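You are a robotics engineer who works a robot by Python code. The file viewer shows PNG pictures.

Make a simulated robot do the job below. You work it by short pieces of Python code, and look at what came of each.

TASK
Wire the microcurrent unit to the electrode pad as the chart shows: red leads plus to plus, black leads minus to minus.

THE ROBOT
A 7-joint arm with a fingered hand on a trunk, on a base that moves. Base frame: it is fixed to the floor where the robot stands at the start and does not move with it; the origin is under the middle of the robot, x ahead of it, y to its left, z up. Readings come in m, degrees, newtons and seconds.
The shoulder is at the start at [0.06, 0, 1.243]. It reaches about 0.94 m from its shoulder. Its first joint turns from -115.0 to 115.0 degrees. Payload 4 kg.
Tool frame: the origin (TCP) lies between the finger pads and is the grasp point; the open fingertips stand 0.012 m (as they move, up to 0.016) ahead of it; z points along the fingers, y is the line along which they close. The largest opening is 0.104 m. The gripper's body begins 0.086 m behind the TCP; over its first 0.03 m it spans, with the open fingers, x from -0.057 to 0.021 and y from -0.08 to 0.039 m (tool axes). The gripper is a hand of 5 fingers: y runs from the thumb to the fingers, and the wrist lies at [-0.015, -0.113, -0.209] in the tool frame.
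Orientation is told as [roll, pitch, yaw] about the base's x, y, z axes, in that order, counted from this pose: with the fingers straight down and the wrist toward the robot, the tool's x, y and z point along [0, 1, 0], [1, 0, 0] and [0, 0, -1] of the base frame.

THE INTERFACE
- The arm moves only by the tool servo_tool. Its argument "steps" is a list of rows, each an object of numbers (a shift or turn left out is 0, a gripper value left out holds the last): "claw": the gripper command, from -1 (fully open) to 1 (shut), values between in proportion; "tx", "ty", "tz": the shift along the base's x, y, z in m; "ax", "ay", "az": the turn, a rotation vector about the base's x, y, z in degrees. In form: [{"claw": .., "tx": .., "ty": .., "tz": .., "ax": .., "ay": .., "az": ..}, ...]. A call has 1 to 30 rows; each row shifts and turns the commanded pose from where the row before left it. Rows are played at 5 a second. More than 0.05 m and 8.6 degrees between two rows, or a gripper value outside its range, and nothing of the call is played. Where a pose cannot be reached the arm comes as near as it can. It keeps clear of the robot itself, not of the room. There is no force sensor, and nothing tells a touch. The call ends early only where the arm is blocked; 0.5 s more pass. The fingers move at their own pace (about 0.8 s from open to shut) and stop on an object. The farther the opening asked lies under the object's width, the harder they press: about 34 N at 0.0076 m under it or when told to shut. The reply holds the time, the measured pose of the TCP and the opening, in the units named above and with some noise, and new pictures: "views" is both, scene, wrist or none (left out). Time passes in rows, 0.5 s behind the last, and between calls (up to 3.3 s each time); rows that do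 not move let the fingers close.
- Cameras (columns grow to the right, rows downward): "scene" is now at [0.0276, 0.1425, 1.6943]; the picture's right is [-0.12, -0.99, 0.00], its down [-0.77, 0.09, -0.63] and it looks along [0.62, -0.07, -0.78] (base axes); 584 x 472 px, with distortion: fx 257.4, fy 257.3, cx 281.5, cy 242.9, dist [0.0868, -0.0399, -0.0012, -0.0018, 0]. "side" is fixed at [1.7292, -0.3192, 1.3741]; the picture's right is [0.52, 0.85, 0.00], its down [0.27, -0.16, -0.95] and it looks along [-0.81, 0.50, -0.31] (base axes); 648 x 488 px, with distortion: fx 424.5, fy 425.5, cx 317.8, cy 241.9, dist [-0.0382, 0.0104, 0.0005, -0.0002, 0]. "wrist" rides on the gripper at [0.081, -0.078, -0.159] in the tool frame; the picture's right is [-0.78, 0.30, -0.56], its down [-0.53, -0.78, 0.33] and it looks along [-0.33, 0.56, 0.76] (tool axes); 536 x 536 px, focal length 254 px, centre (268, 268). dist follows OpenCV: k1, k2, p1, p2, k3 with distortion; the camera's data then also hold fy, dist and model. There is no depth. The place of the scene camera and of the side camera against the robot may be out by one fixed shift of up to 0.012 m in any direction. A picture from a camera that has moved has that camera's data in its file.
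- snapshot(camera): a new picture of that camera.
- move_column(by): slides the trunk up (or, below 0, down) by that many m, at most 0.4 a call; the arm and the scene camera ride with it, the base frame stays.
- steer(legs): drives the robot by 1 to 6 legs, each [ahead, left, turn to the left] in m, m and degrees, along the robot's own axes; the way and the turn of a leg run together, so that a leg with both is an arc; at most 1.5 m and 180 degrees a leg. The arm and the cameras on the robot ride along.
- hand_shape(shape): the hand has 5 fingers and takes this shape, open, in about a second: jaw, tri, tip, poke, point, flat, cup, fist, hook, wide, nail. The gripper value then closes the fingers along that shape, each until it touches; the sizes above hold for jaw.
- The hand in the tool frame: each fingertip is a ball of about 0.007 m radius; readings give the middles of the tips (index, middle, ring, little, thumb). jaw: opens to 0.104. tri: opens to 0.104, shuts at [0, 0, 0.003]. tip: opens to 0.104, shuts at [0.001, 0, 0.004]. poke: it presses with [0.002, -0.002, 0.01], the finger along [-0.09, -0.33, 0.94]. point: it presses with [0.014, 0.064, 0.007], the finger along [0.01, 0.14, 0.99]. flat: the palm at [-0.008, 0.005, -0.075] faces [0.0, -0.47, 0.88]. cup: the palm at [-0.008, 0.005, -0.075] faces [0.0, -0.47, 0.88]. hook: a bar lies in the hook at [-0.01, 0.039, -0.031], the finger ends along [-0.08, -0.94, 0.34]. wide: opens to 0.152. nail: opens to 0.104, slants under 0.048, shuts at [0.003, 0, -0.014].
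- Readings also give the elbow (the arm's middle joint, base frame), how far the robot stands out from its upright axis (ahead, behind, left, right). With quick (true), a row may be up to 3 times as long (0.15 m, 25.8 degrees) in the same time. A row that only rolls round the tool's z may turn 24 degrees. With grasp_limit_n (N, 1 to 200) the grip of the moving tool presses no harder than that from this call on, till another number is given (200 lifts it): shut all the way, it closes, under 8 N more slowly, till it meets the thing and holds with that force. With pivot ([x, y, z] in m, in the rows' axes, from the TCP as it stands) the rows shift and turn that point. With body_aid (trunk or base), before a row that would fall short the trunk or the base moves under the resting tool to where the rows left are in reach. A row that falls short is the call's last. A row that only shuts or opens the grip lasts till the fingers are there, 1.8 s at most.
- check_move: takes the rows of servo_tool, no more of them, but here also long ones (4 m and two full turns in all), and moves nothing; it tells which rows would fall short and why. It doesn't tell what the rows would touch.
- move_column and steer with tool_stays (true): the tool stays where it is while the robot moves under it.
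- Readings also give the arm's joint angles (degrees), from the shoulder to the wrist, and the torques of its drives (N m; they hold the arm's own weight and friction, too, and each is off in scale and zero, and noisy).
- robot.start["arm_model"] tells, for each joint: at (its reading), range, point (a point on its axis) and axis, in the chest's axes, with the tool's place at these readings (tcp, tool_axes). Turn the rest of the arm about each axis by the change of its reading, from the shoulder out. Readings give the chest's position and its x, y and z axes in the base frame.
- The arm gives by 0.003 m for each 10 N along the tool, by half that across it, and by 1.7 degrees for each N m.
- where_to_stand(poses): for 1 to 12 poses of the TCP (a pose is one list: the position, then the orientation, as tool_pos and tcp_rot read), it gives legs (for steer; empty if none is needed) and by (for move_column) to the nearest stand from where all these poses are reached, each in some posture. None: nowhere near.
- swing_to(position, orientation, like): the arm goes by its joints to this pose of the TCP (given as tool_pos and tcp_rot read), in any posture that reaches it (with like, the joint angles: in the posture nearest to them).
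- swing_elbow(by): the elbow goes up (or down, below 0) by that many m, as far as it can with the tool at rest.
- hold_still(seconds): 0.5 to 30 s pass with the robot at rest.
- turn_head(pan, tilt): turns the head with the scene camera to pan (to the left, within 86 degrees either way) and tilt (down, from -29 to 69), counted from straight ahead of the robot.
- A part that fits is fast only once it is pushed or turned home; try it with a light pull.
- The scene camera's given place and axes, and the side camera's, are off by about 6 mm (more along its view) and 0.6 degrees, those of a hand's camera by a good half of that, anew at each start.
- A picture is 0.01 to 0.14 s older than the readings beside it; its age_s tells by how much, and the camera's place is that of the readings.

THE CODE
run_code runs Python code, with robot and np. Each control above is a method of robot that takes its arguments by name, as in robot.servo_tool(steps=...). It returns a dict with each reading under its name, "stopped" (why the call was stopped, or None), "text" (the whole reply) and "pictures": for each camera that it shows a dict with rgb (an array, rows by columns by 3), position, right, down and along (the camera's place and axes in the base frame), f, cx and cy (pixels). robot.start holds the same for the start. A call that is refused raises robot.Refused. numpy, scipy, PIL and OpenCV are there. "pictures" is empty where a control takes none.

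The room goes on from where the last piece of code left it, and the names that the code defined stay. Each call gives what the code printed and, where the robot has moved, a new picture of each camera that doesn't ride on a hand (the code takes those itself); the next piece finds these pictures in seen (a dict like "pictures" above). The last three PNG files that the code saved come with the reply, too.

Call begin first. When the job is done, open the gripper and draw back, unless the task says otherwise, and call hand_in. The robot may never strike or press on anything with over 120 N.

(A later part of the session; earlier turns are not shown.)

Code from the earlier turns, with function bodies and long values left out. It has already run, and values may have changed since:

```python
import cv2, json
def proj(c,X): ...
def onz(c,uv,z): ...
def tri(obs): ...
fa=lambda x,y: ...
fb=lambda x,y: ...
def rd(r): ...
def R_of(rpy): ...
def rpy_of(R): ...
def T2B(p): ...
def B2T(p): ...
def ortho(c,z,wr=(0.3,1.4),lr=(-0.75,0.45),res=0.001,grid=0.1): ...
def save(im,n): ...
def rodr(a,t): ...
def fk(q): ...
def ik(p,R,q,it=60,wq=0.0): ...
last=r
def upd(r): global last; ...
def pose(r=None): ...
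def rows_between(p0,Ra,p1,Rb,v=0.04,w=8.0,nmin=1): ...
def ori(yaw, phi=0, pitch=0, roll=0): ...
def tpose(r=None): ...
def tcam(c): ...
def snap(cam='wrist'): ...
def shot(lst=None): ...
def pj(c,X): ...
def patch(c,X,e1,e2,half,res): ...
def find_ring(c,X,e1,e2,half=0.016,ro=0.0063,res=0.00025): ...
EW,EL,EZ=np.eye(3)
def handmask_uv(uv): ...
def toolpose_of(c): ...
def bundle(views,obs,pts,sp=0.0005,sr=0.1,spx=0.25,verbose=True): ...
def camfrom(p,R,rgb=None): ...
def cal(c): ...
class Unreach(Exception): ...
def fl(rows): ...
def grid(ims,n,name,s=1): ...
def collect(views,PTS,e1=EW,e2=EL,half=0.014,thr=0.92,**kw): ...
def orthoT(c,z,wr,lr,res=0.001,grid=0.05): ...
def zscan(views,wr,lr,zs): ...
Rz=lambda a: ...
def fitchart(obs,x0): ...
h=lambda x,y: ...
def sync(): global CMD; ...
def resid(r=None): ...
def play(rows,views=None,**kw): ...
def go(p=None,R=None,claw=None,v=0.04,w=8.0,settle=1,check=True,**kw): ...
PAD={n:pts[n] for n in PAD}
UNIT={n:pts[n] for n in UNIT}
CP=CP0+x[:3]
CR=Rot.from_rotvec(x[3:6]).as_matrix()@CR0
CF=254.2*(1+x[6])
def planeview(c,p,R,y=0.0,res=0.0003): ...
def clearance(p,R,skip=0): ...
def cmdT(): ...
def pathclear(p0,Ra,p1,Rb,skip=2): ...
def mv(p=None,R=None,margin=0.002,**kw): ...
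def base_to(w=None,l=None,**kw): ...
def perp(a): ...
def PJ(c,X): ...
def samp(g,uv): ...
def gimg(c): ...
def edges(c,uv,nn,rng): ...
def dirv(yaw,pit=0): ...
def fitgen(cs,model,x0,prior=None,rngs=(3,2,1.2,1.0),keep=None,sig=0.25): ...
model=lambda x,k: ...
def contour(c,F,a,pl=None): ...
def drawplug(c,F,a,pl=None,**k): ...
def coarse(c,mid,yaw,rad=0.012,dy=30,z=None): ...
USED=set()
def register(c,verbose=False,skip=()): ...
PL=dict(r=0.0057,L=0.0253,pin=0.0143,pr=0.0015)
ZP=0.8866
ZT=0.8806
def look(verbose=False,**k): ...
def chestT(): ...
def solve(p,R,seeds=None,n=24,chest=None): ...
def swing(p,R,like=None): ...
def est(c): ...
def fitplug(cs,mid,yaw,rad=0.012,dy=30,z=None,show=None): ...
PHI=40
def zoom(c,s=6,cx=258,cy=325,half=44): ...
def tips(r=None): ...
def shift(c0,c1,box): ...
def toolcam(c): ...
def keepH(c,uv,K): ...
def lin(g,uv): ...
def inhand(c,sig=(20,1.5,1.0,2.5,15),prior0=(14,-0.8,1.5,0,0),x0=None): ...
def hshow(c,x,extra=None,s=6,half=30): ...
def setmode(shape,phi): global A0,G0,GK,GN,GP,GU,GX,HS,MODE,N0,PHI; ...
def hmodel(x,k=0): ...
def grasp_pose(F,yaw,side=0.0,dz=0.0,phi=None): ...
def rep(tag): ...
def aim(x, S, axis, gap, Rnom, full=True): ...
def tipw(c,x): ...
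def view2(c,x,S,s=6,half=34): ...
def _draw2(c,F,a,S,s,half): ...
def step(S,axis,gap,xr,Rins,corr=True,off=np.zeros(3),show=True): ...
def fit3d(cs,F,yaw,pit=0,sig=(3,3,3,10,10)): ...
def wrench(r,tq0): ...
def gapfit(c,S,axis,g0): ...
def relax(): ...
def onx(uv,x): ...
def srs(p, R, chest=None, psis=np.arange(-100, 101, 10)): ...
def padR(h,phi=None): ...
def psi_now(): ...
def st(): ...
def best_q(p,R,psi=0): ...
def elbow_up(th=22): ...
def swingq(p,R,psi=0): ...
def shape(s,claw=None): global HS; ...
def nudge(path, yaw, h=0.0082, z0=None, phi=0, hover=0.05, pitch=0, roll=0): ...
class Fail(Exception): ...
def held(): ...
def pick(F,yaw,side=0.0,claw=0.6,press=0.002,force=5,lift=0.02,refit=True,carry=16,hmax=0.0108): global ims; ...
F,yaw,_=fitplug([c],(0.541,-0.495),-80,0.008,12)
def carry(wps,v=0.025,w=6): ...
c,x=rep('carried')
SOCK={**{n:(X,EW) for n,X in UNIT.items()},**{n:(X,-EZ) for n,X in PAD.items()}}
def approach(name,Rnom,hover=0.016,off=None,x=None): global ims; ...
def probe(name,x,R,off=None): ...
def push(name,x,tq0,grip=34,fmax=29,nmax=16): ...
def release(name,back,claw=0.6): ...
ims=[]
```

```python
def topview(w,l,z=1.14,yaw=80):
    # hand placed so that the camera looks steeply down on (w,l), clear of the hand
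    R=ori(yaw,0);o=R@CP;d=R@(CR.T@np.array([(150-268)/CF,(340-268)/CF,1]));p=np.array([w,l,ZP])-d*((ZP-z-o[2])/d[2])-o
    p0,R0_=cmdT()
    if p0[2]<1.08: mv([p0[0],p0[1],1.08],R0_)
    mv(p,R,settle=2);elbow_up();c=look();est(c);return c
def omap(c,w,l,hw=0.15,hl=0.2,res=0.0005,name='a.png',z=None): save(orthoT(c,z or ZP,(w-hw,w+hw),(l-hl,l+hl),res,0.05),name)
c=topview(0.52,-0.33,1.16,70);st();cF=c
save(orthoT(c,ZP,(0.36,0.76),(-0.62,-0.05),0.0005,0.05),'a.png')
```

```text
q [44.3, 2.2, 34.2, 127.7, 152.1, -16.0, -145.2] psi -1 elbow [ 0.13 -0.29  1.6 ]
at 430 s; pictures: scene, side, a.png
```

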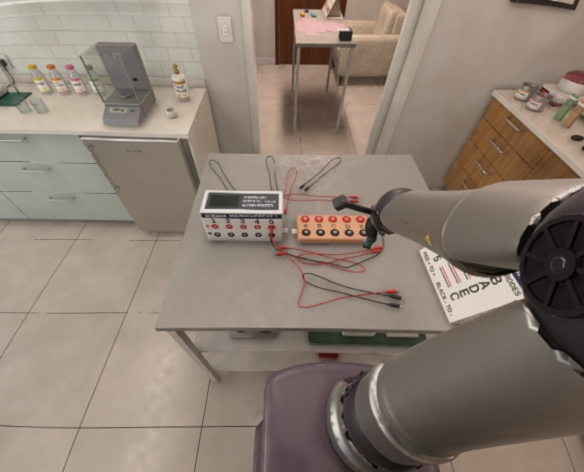

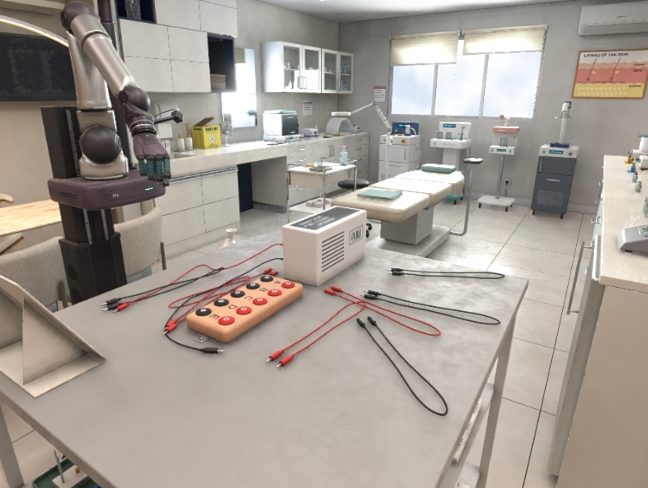

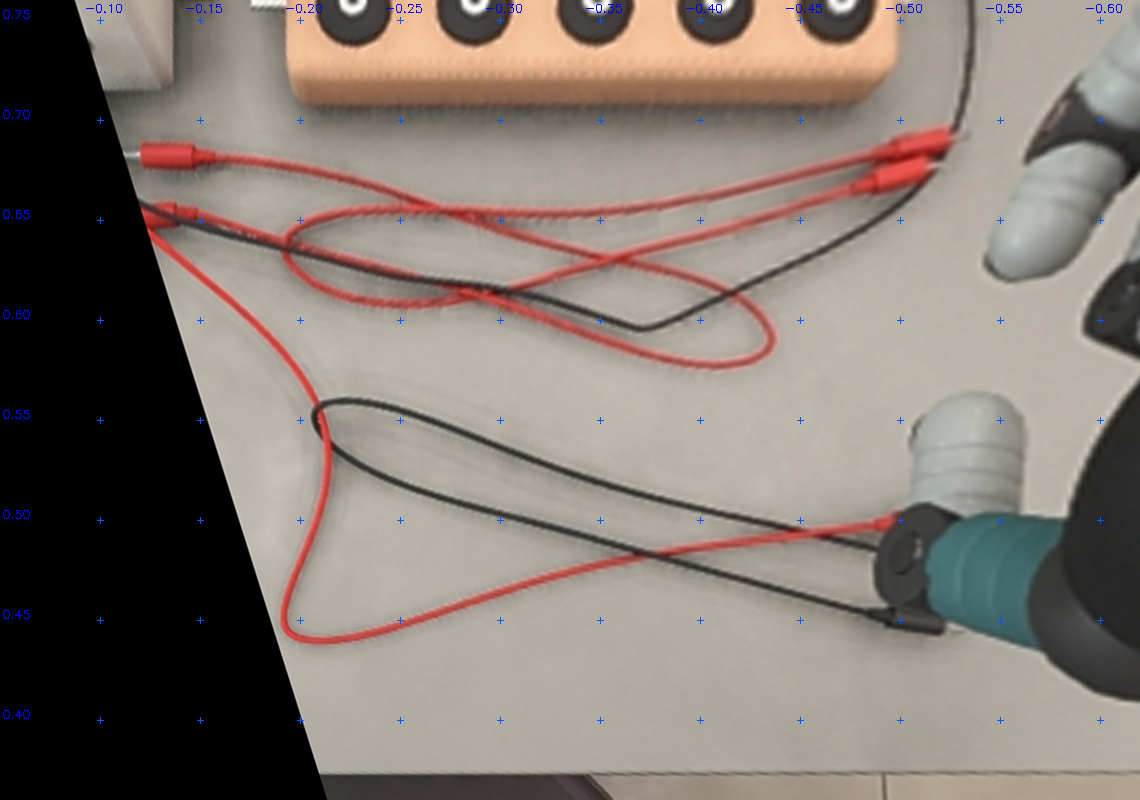

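```python
swingq([0.56,-0.40,1.2],ori(0,20))
mv([0.52,-0.25,1.0],ori(-20,25));c1=look();est(c1);elbow_up()
mv([0.49,-0.44,0.98],ori(-85,25));c=look();est(c);st()
grid([orthoT(c1,0.89,(0.46,0.62),(-0.30,-0.14),0.0003,0.02),orthoT(c,ZP,(0.40,0.56),(-0.58,-0.42),0.0003,0.02)],2,'a.png')
grid([cF['rgb'][180:420,0:240]],1,'b.png',3)
```

```text
swung [2.8, 10.6, 1.6, 113.2, 127.7, -49.4, -51.1] [ 0.1805 -0.2838  1.5866]
q [9.0, 53.1, 4.3, 92.8, 149.2, -73.9, 18.1] psi -3 elbow [ 0.39 -0.32  1.46]
at 437 s; pictures: scene, side, a.png, b.png
```

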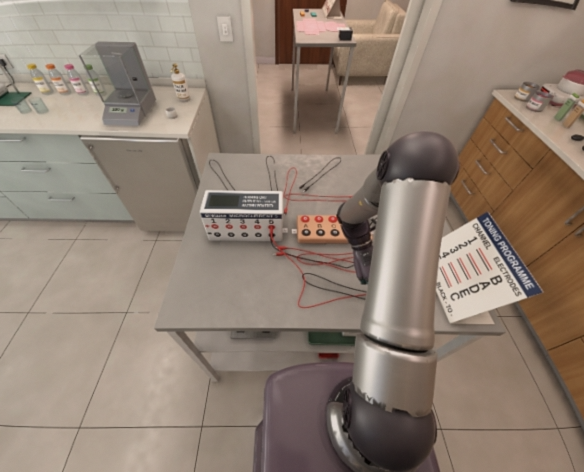

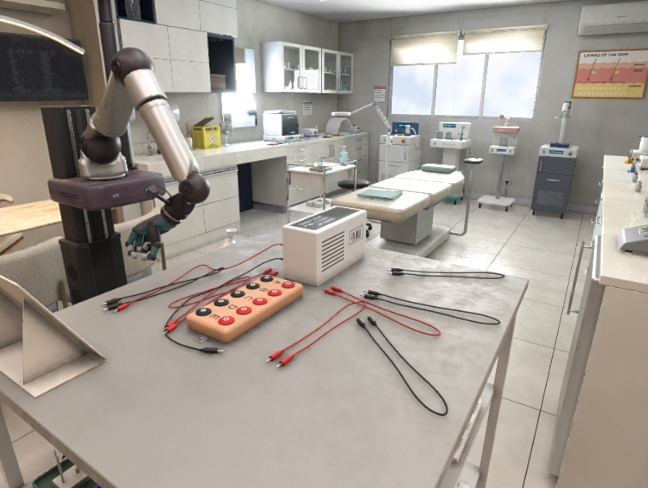

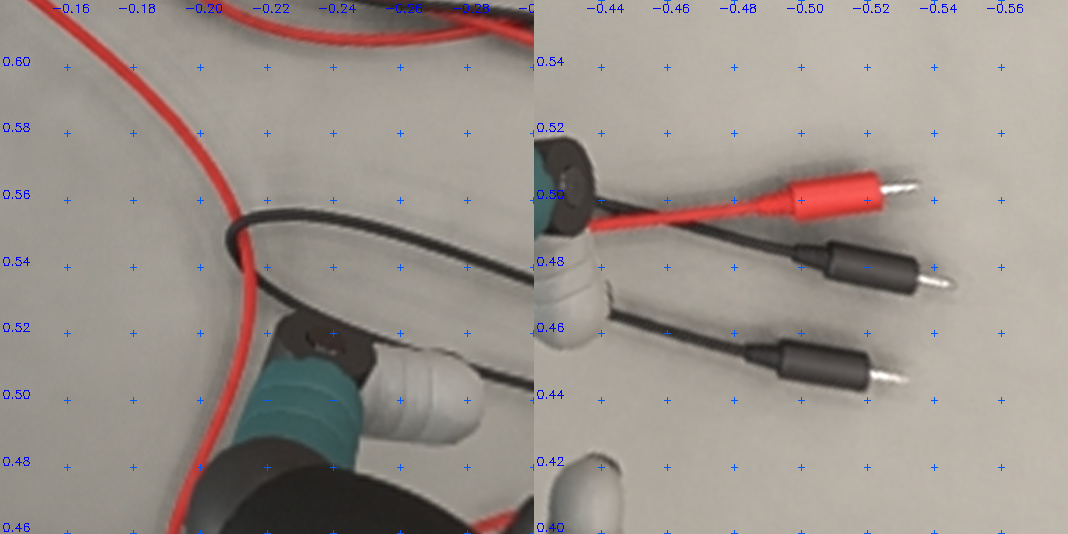

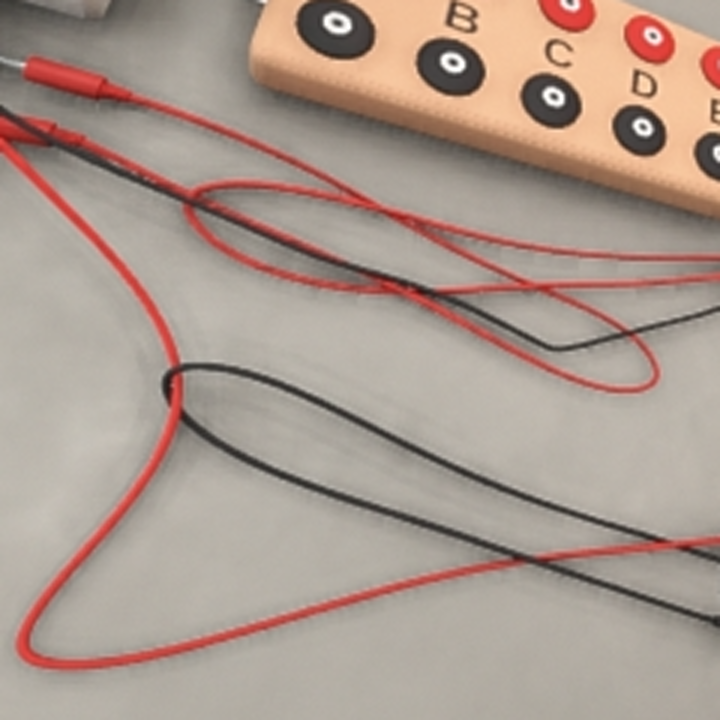

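```python
def lay(w,l,yaw,phi=None,claw=0.6,via=0.04):
    R=ori(yaw,PHI if phi is None else phi);p=np.array([w,l,ZT+0.009])-R@G0
    mv(p+[0,0,via],R,v=0.02);c=look();est(c);mv(p,R,v=0.012);play([{'claw':claw},{'tx':0},{'tx':0}],grasp_limit_n=5);mv(p+[0,0,0.05],R,v=0.02)
Fa,ya,_=fitplug([c],(0.4505,-0.507),-98,0.006,12);Fb,yb,_=fitplug([c],(0.48,-0.521),-100,0.006,12);Fr,yr,_=fitplug([c],(0.502,-0.51),-83,0.006,12)
shape('tip',0.6);setmode('tip',25)
try:
    xh=pick(Fa,ya,-0.002,press=0.003,carry=5,lift=0.035)
    carry([(cmdT()[0]+[0.11,0.0,0.0],ori(-85,25))],v=0.015)
    lay(0.58,-0.50,-82,via=0.02)
finally: grid(ims,3,'a.png')
st()
mv([0.53,-0.44,0.99],ori(-85,25));c=look();est(c);omap(c,0.52,-0.5,0.12,0.14,name='b.png')
```

```text
plug [ 0.4485 -0.5188  0.8866] yaw -99.5 score 0.84 44 44 med 0.01
plug [ 0.4772 -0.533   0.8866] yaw -101.4 score 0.80 44 44 med 0.01
plug [ 0.503  -0.5226  0.8866] yaw -82.4 score 0.75 44 43 med 0.09
refit [-0.3 -0.5] 0.1 39; tips 9.0 mm up; inhand [16.7 -2.4  1.7 -2.2 -0.3] 25 [1.2 9.2 3.8] [  0.9 -11.8   2.6]
q [17.3, 67.8, 11.6, 68.5, 139.1, -82.1, 11.3] psi -11 elbow [ 0.43 -0.38  1.37]
at 457 s; pictures: scene, side, a.png, b.png
```

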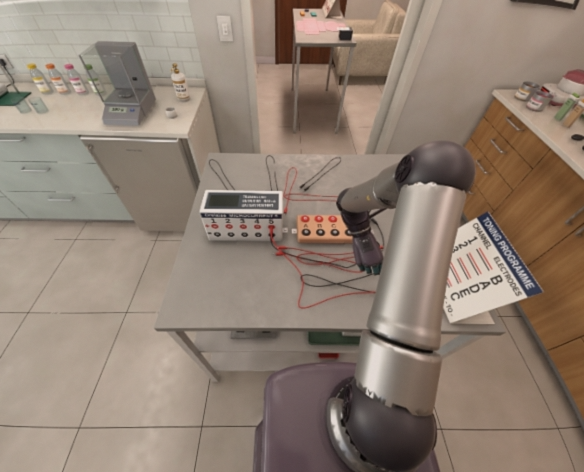

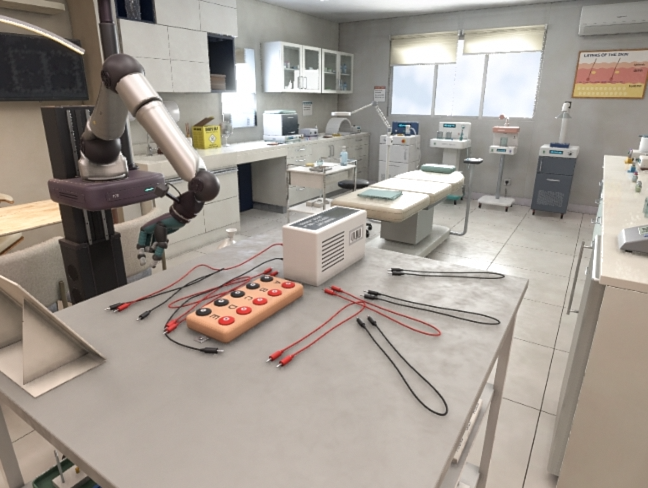

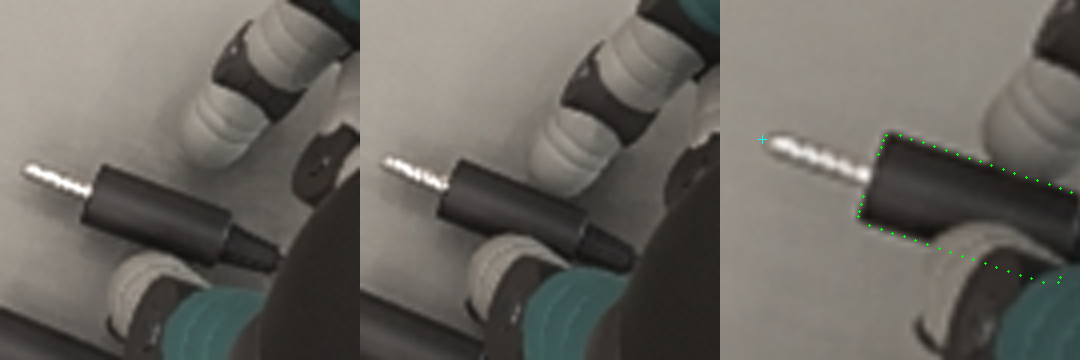

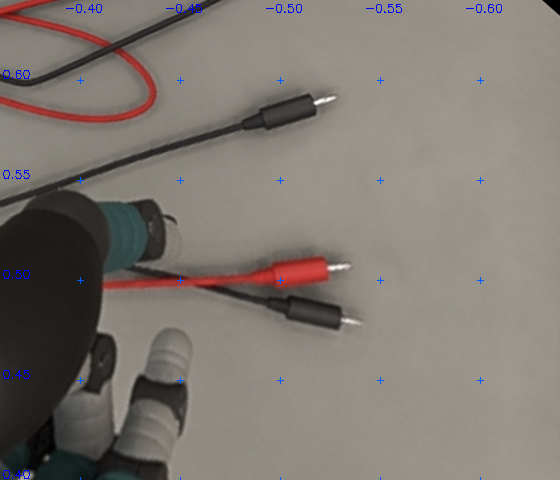

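```python
Fb,yb,_=fitplug([c],(0.484,-0.517),-100,0.006,12);Fr,yr,_=fitplug([c],(0.504,-0.51),-85,0.006,12)
mv([0.55,-0.50,0.99],ori(-85,10))
c0,c1=nudge([(Fb[0]+0.0135,Fb[1]+0.001),(Fb[0]+0.003,Fb[1]+0.008),(Fb[0]-0.02,Fb[1]+0.014)],-85,phi=10)
mv([0.51,-0.45,0.98],ori(-83,25));shape('nail',0.6);setmode('nail',25);c=look();est(c);omap(c,0.5,-0.5,0.09,0.1,name='b.png')
Fr,yr,_=fitplug([c],(0.504,-0.51),-85,0.008,16)
try: xh=pick(Fr,yr,0.0)
finally: grid(ims,3,'a.png')
st()
```

```text
plug [ 0.4812 -0.5286  0.8866] yaw -102.6 score 0.75 44 44 med 0.00
plug [ 0.5059 -0.5223  0.8866] yaw -83.4 score 0.66 34 34 med 0.10
plug [ 0.5059 -0.5218  0.8866] yaw -82.3 score 0.80 43 39 med 0.11
refit [-0.3  0.2] 0.2 31; tips 7.3 mm up; inhand [15.6 -2.1  1.3 -5.8  1. ] 24 [  4.2   9.2 -13.2] [  2.9 -13.  -14.9]
q [19.6, 67.5, 8.8, 83.3, 136.0, -69.6, 18.1] psi -9 elbow [ 0.42 -0.39  1.38]
at 479 s; pictures: scene, side, b.png, a.png
```

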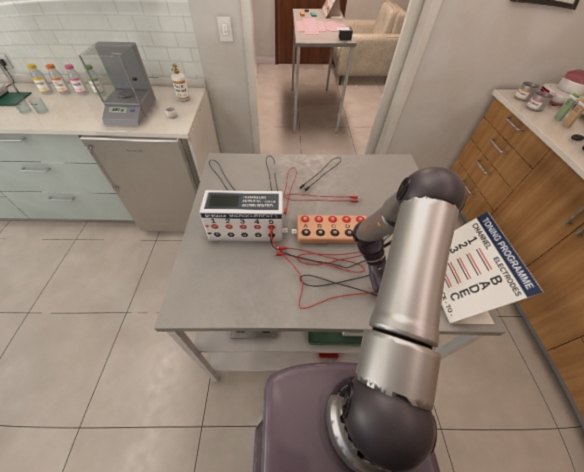

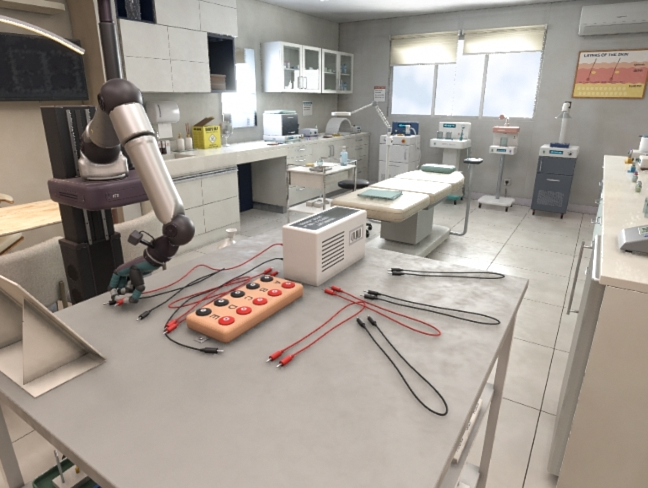

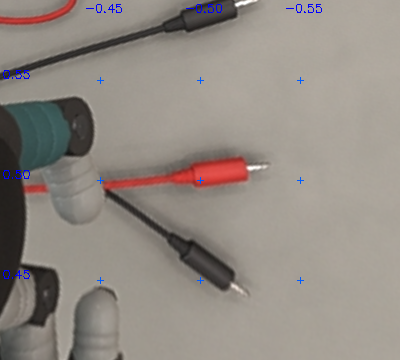

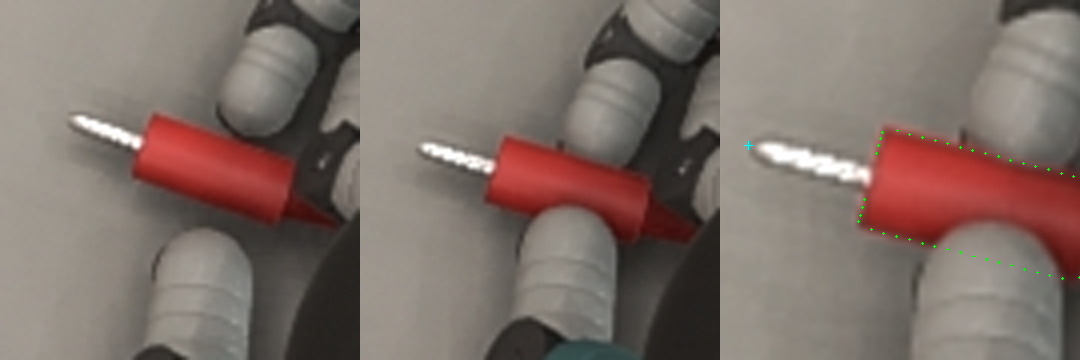

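```python
def hoverp(name,R,h): 
    S,ax=SOCK[name];return S-ax*(h+0.029)-R@G0
for wp in [([0.53,-0.45,1.0],ori(-70,25)),([0.62,-0.35,1.06],ori(0,25)),([0.68,-0.33,1.06],ori(60,25,pitch=10)),([0.74,-0.33,1.06],ori(120,25,pitch=45)),(hoverp('C+',padR(-15),0.07),padR(-15))]:
    carry([wp]);st()
ims=[];c,x=rep('carried');est(c)
grid([c['rgb'],cv2.resize(ims[0],(536,536))],2,'a.png')
```

```text
q [14.4, 52.3, 13.8, 91.8, 134.5, -76.1, 13.4] psi -11 elbow [ 0.39 -0.35  1.46]
q [8.6, 36.1, 18.0, 110.5, 98.5, -50.0, -11.3] psi -10 elbow [ 0.32 -0.31  1.53]
q [17.2, 36.5, 12.7, 104.3, 88.1, -8.6, -65.3] psi -8 elbow [ 0.32 -0.34  1.52]
q [36.5, 51.9, 44.1, 89.7, 105.7, -18.1, -167.5] psi -33 elbow [ 0.34 -0.44  1.46]
q [25.2, 63.8, 15.6, 82.2, -61.6, -37.7, -50.8] psi -14 elbow [ 0.4  -0.41  1.4 ]
carried 0.0037 [  4.2   7.5 -12.9] [  1.8 -13.4 -14.7] [15.92 -2.96  1.68 -2.6   0.42] 23 20
at 496 s; pictures: scene, side, a.png
```

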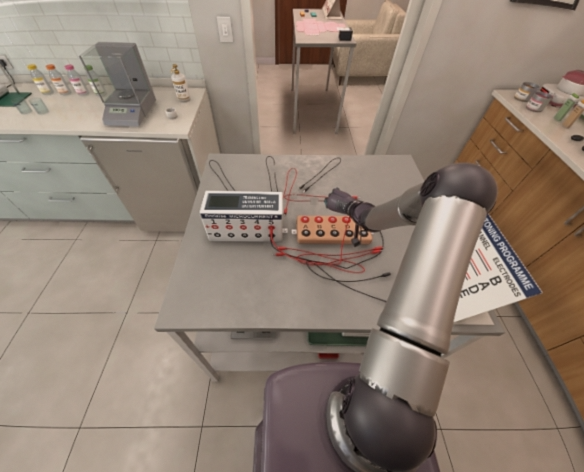

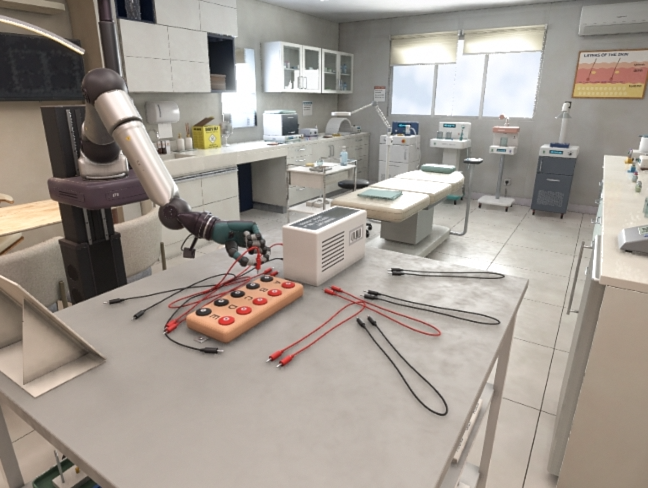

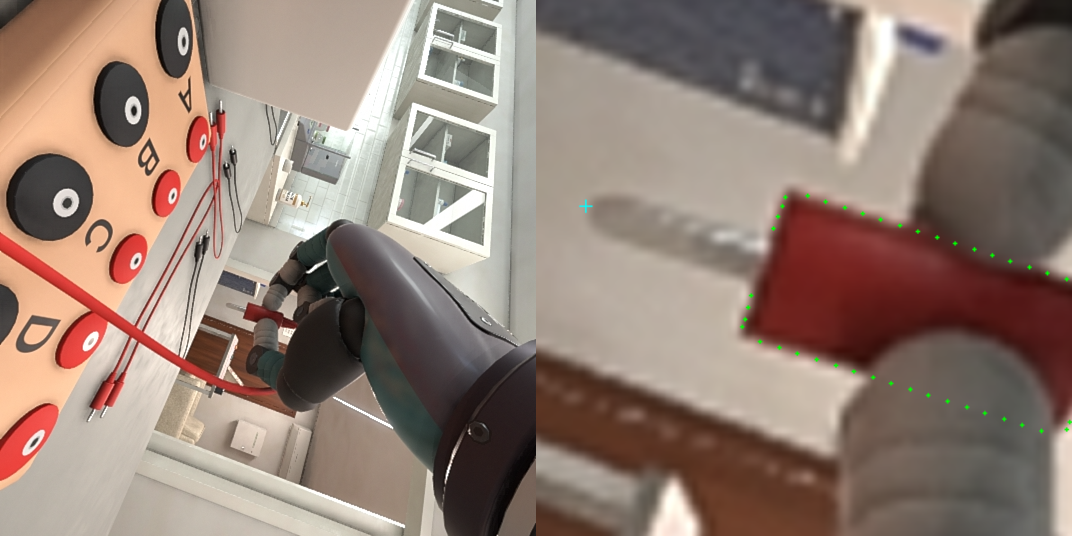

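```python
ims=[]
try:
    xr,Rins=approach('C+',padR(-15));print(clearance(cmdT()[0]-0.022*EZ,Rins,2))
    d,f,tq0,x2=probe('C+',xr,Rins)
finally:
    sd=snap('side')[0];grid(ims+[cv2.resize(sd['rgb'][240:330,180:290][:, 10:100],(360,360),interpolation=cv2.INTER_CUBIC)],3,'a.png');grid([look()],1,'b.png')
```

```text
(0.0086, 'pad', 2)
C+ x [15.9 -3.   1.7 -2.5  0.6] aim err [-0.4 -1.1  2.4] -> tip [-0.2 -1.5 -5.2] dx [ 0.1  0.2  0.2 -2.3 -0.8] 19 F [ 0.3  0.2 -1.9] reg 0
at 509 s; pictures: scene, side, a.png, b.png
```

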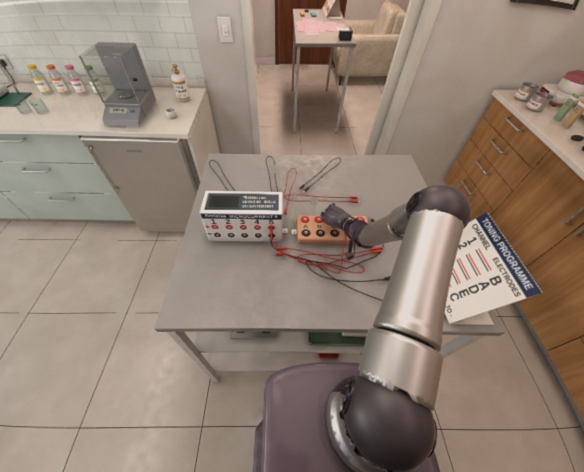

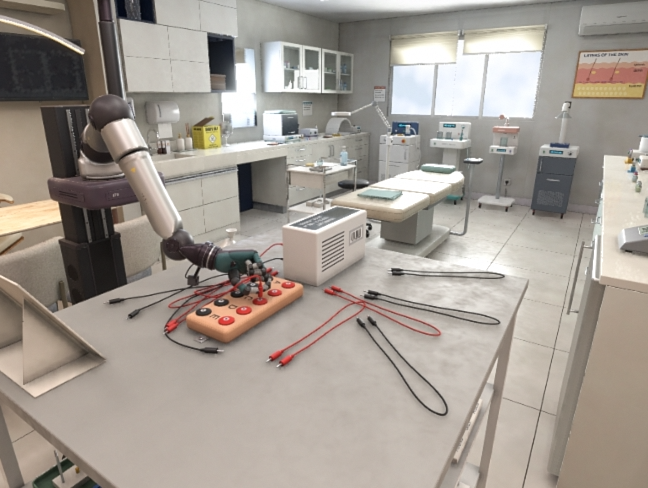

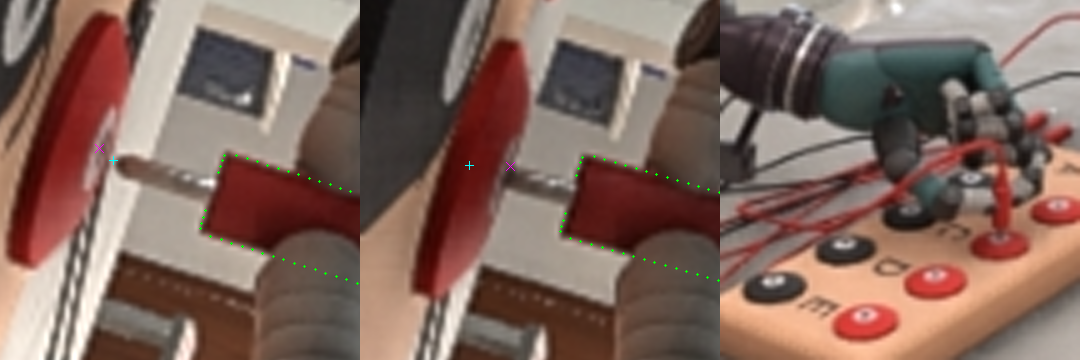

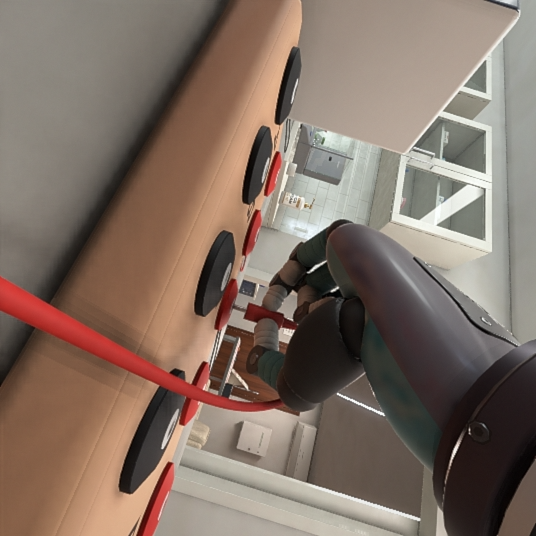

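```python
ims=[]
def backdir(R): 
    v=-R[:,2];v[2]=0;return v/np.linalg.norm(v)
try:
    push('C+',xr,tq0);bd=backdir(Rins);release('C+',0.035*bd+[0,0,0.012])
    p,R=cmdT();mv(p+0.03*bd+[0,0,0.02],R,v=0.01)
finally:
    sd=snap('side')[0];grid(ims+[cv2.resize(sd['rgb'][230:340,170:280],(360,360),interpolation=cv2.INTER_CUBIC)],3,'a.png');grid([look()],1,'b.png')
```

```text
push 8.1/7 9.8/9 10.3/9 12.3/10 11.7/11 13.0/13 14.1/14 15.1/14 20.0/12*
C+ gap 0.0 mm
at 522 s; pictures: scene, side, a.png, b.png
```

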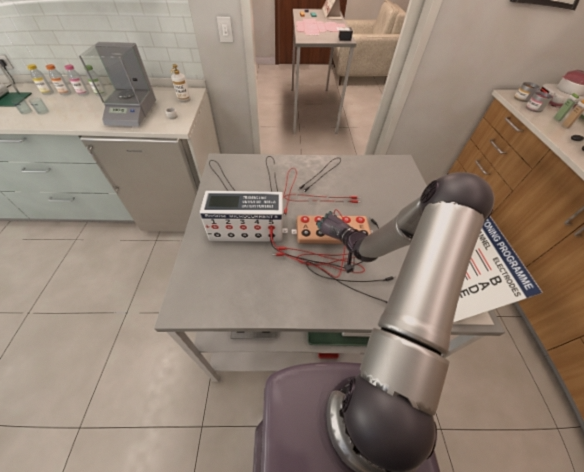

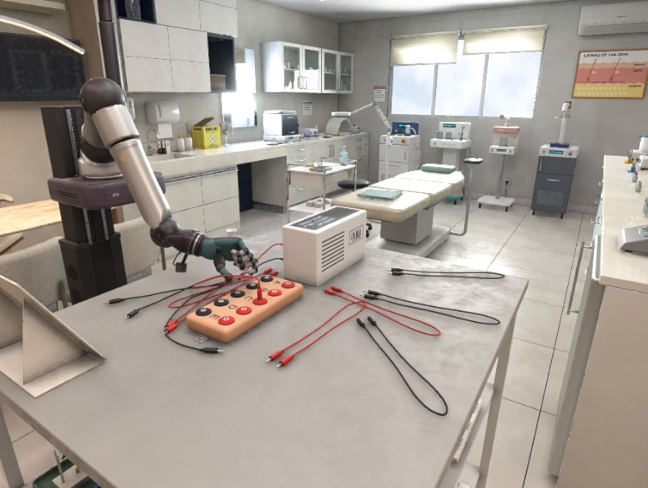

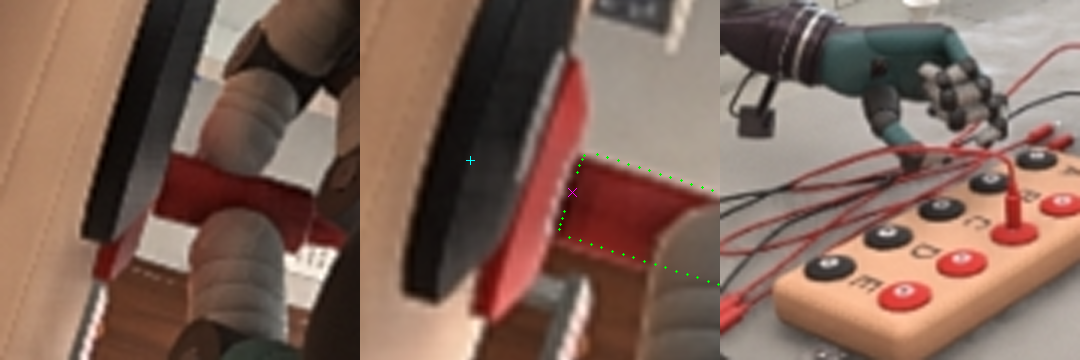

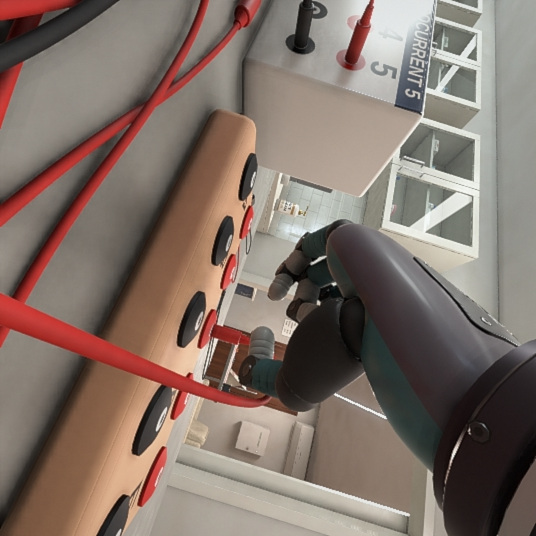

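```python
p,R=cmdT();mv(p+[-0.01,0.03,0.01],R,v=0.01);a=snap('side')[0];p,R=cmdT();mv(p+[0,0.01,0.05],R,v=0.015);b=snap('side')[0]
p,R=cmdT();mv([p[0],p[1],1.08],R);mv([0.68,-0.33,1.12],ori(110,10,pitch=20));st()
c=topview(0.60,-0.33,1.16,70);st();cF=c
grid([cv2.resize(k['rgb'][220:340,170:290],(360,360),interpolation=cv2.INTER_CUBIC) for k in(a,b)],2,'b.png')
save(orthoT(c,ZP,(0.40,0.90),(-0.62,-0.05),0.0005,0.05),'a.png')
```

```text
q [28.2, 32.8, 25.7, 98.3, -11.1, 14.5, -24.0] psi -14 elbow [ 0.28 -0.37  1.54]
q [-4.5, 14.1, -14.2, 114.5, -13.8, 15.7, 24.3] psi 4 elbow [ 0.2  -0.28  1.59]
at 530 s; pictures: scene, side, b.png, a.png
```

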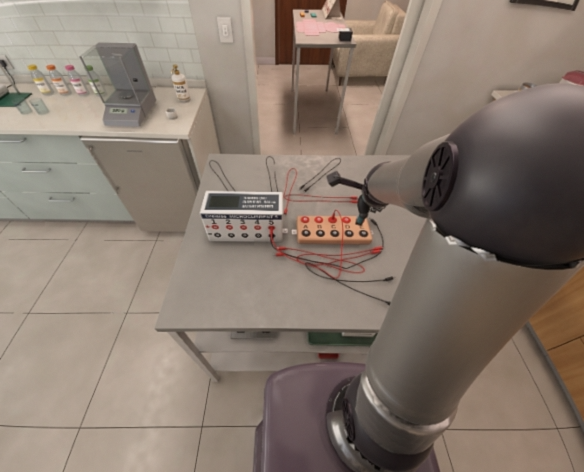

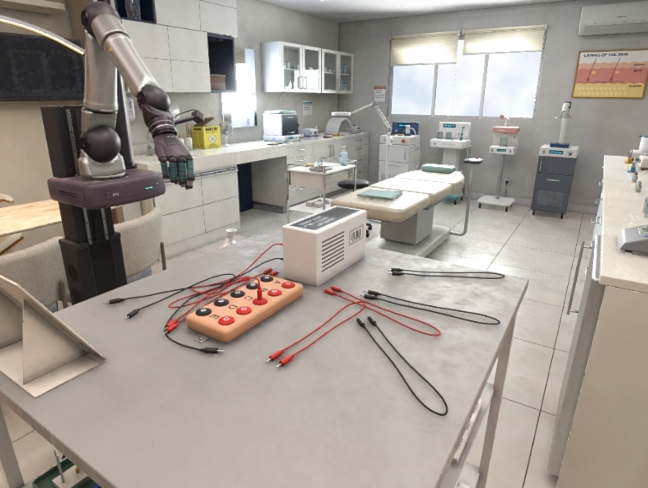

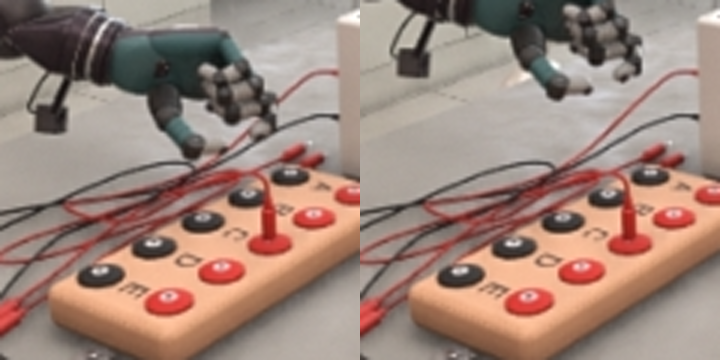

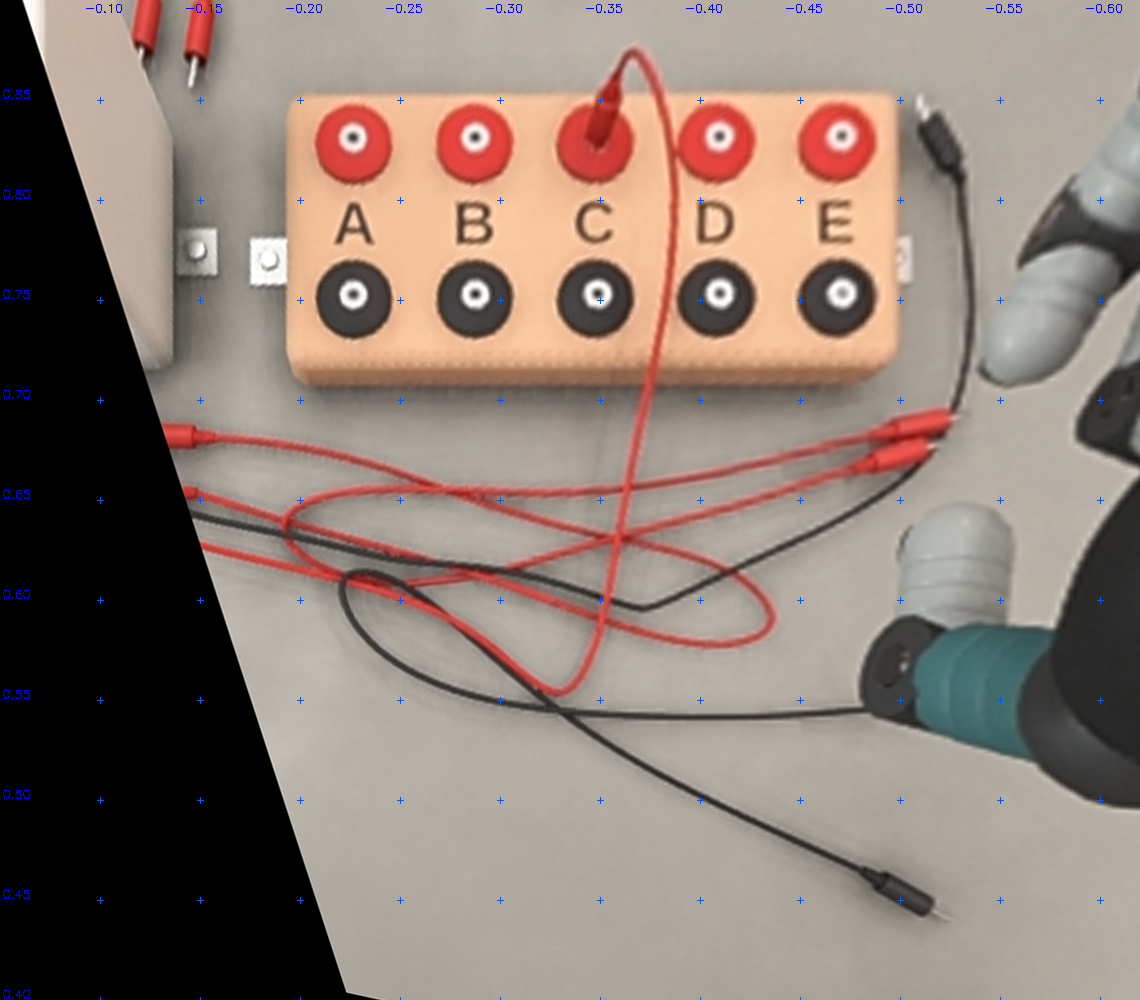

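```python
mv([0.60,-0.36,1.0],ori(70,-10));ca=look();est(ca);st()
mv([0.60,-0.42,1.0],ori(80,-10));cb=look();est(cb)
mv([0.62,-0.26,1.02],ori(80,-10));cc=look();est(cc)
save(orthoT(ca,0.884,(0.52,0.71),(-0.36,-0.14),0.0002,0),'a.png');save(orthoT(cb,0.884,(0.52,0.71),(-0.44,-0.24),0.00025,0),'b.png');grid([cc['rgb'][120:536,0:300]],1,'c.png',2.2)
```

```text
q [-25.6, 45.6, -35.5, 113.5, -16.2, -4.6, 39.6] psi 25 elbow [ 0.34 -0.17  1.49]
at 535 s; pictures: scene, side, a.png, b.png, c.png
```

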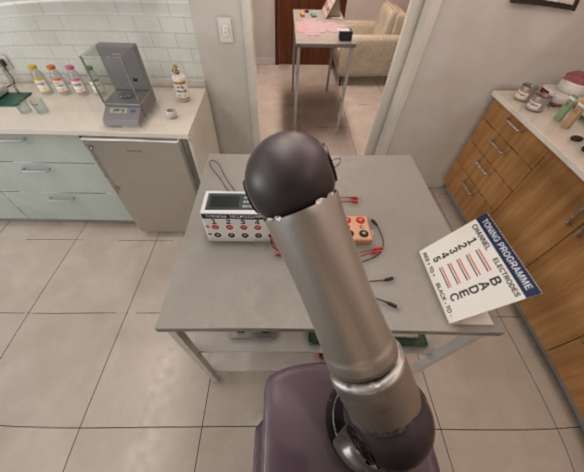

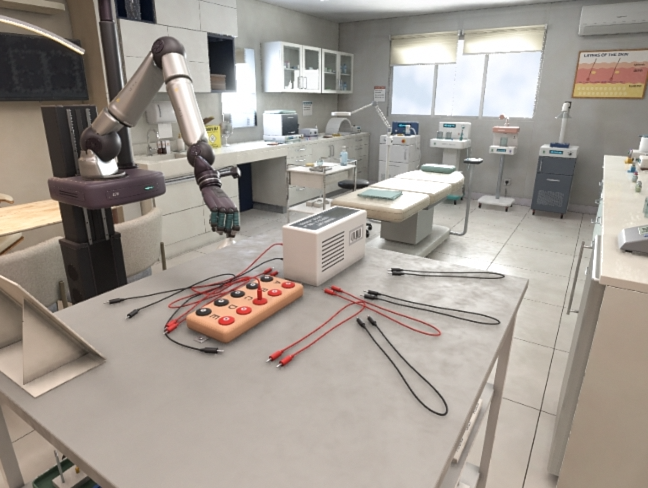

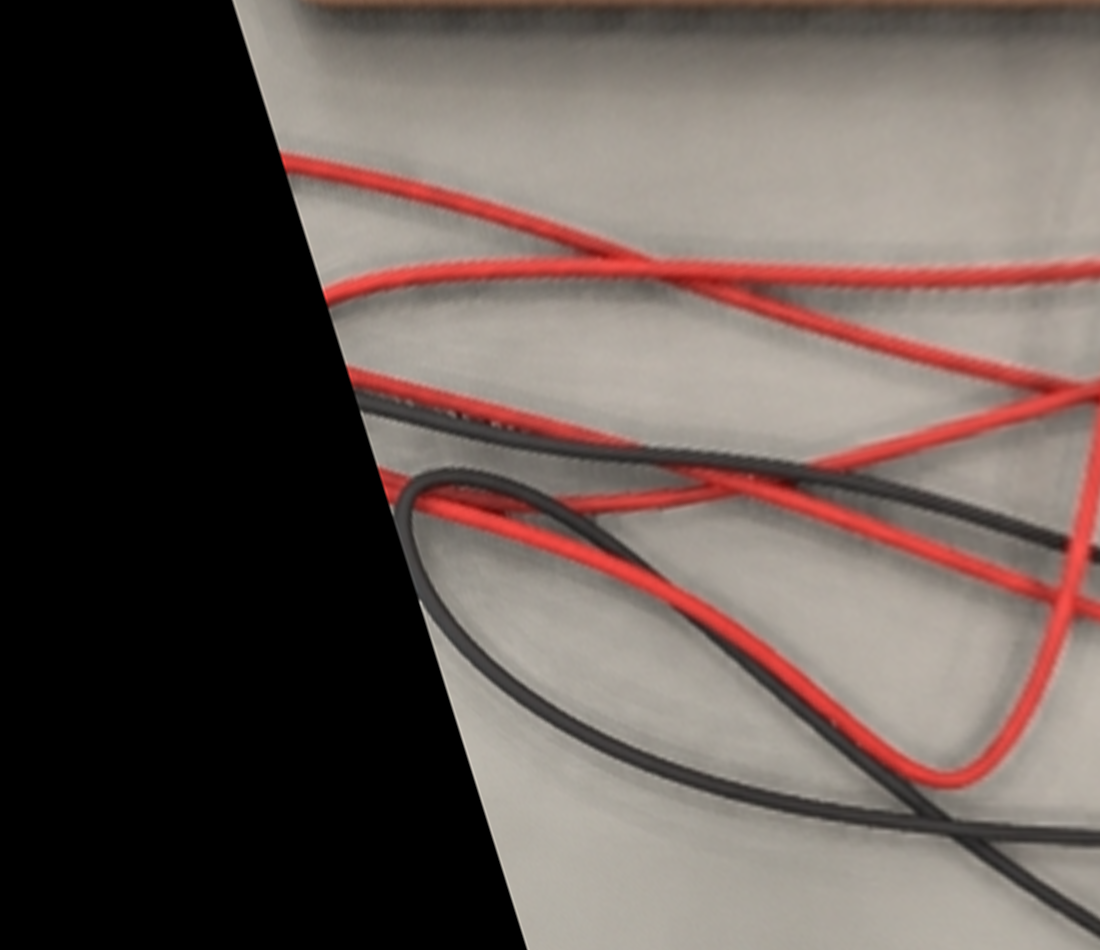

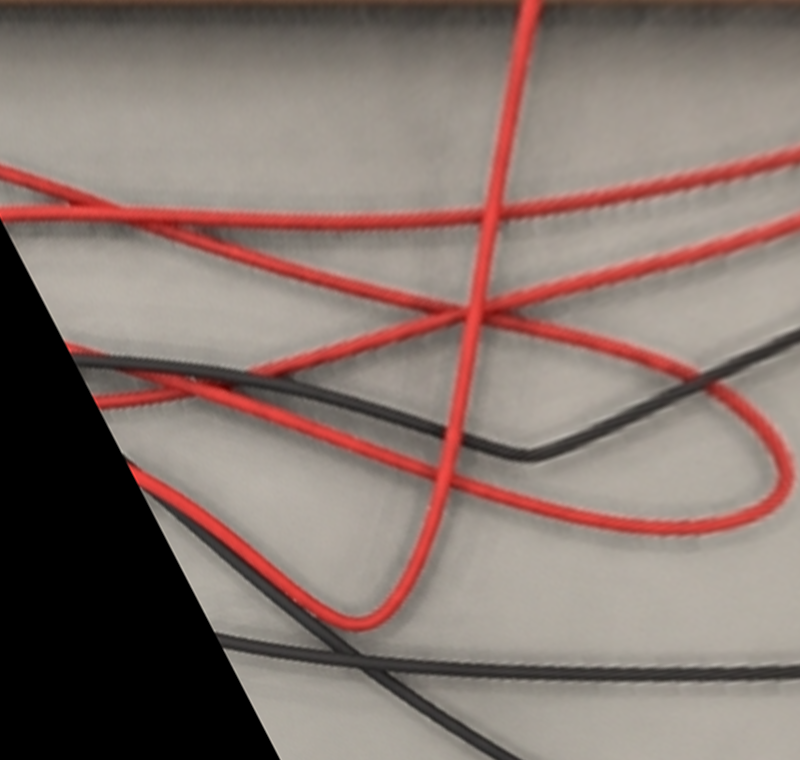

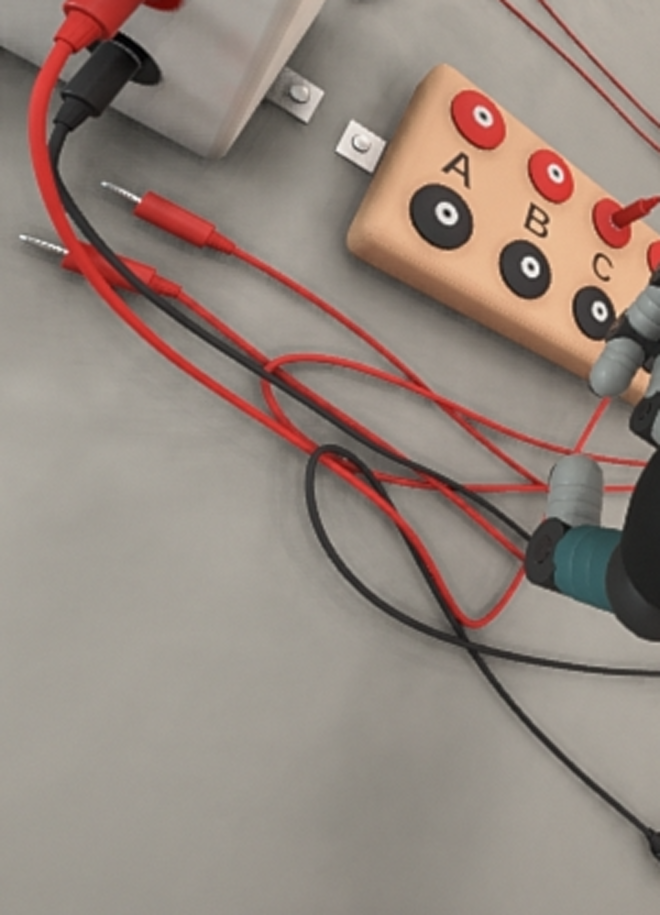

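```python
mv([0.58,-0.36,1.2],ori(40,10));swingq([0.56,-0.40,1.2],ori(-10,20))
mv([0.55,-0.44,0.99],ori(-88,25));elbow_up();c=look();est(c);st()
F,yaw,_=fitplug([c],(0.545,-0.508),-88,0.015,24);omap(c,0.52,-0.5,0.12,0.14,name='b.png')
try: xh=pick(F,yaw,0.0)
finally: grid(ims,3,'a.png')
carry([([0.56,-0.45,1.0],ori(-70,25)),([0.62,-0.30,1.15],ori(-20,25,pitch=-15)),([0.67,-0.24,1.30],ori(0,25,pitch=-30))]);st()
```

```text
swung [-0.9, 14.0, -0.2, 109.7, 129.9, -56.9, -43.4] [ 0.2017 -0.2788  1.5873]
q [7.7, 59.2, 3.0, 77.1, 152.9, -82.7, 14.7] psi -3 elbow [ 0.42 -0.32  1.43]
plug [ 0.5571 -0.5284  0.8866] yaw -71.5 score 0.86 44 43 med 0.10
refit [-0.2  0.8] -0.0 31; tips 7.4 mm up; inhand [14.4 -2.   1.4 -1.6  1.3] 24 [  3.9   9.  -14.5] [  2.6 -11.8 -15.6]
q [-10.6, 16.7, 13.8, 103.8, 101.3, -60.0, -2.2] psi -4 elbow [ 0.21 -0.26  1.58]
at 559 s; pictures: scene, side, b.png, a.png
```

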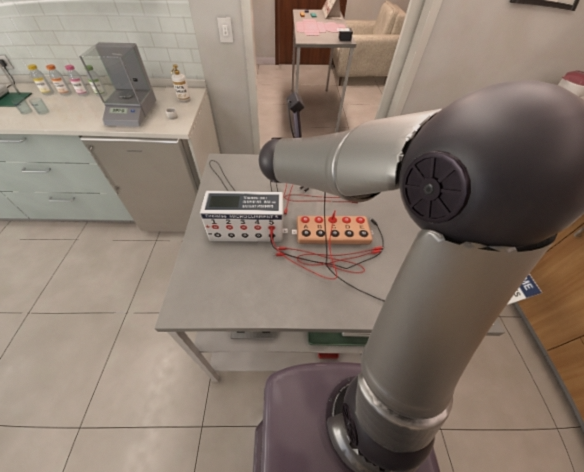

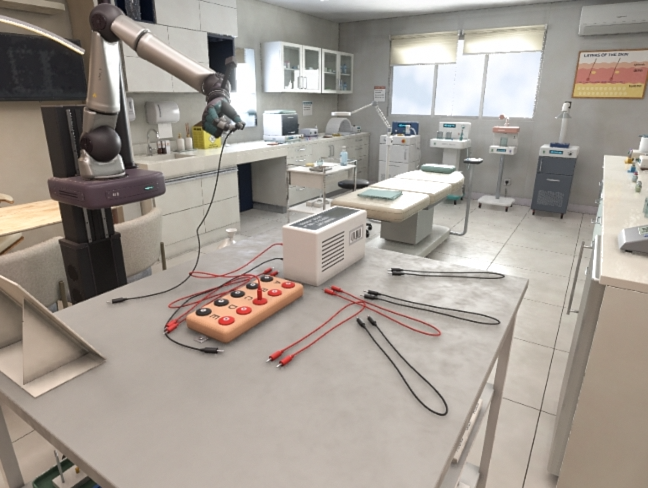

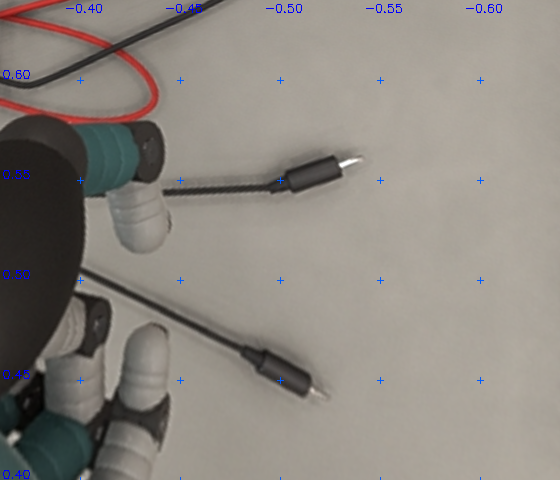

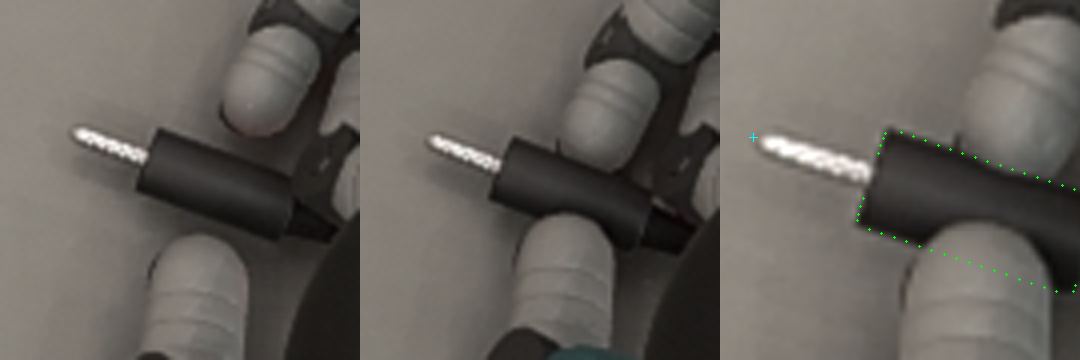

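```python
def sidecrop(box=(60,60,340,380),s=1.5):
    k=snap('side')[0]['rgb'];return cv2.resize(k[box[1]:box[3],box[0]:box[2]],None,fx=s,fy=s,interpolation=cv2.INTER_CUBIC)
sc=[]
for z in (1.42,1.52,1.60):
    carry([([0.63,-0.27,z],ori(0,25,pitch=-40))]);upd(robot.hold_still(seconds=0.5));sc.append(sidecrop())
st();grid(sc,3,'a.png')
```

```text
q [-8.5, -0.6, 12.2, 77.9, 117.3, -68.0, -38.7] psi 0 elbow [ 0.12 -0.28  1.59]
at 566 s; pictures: scene, side, a.png
```

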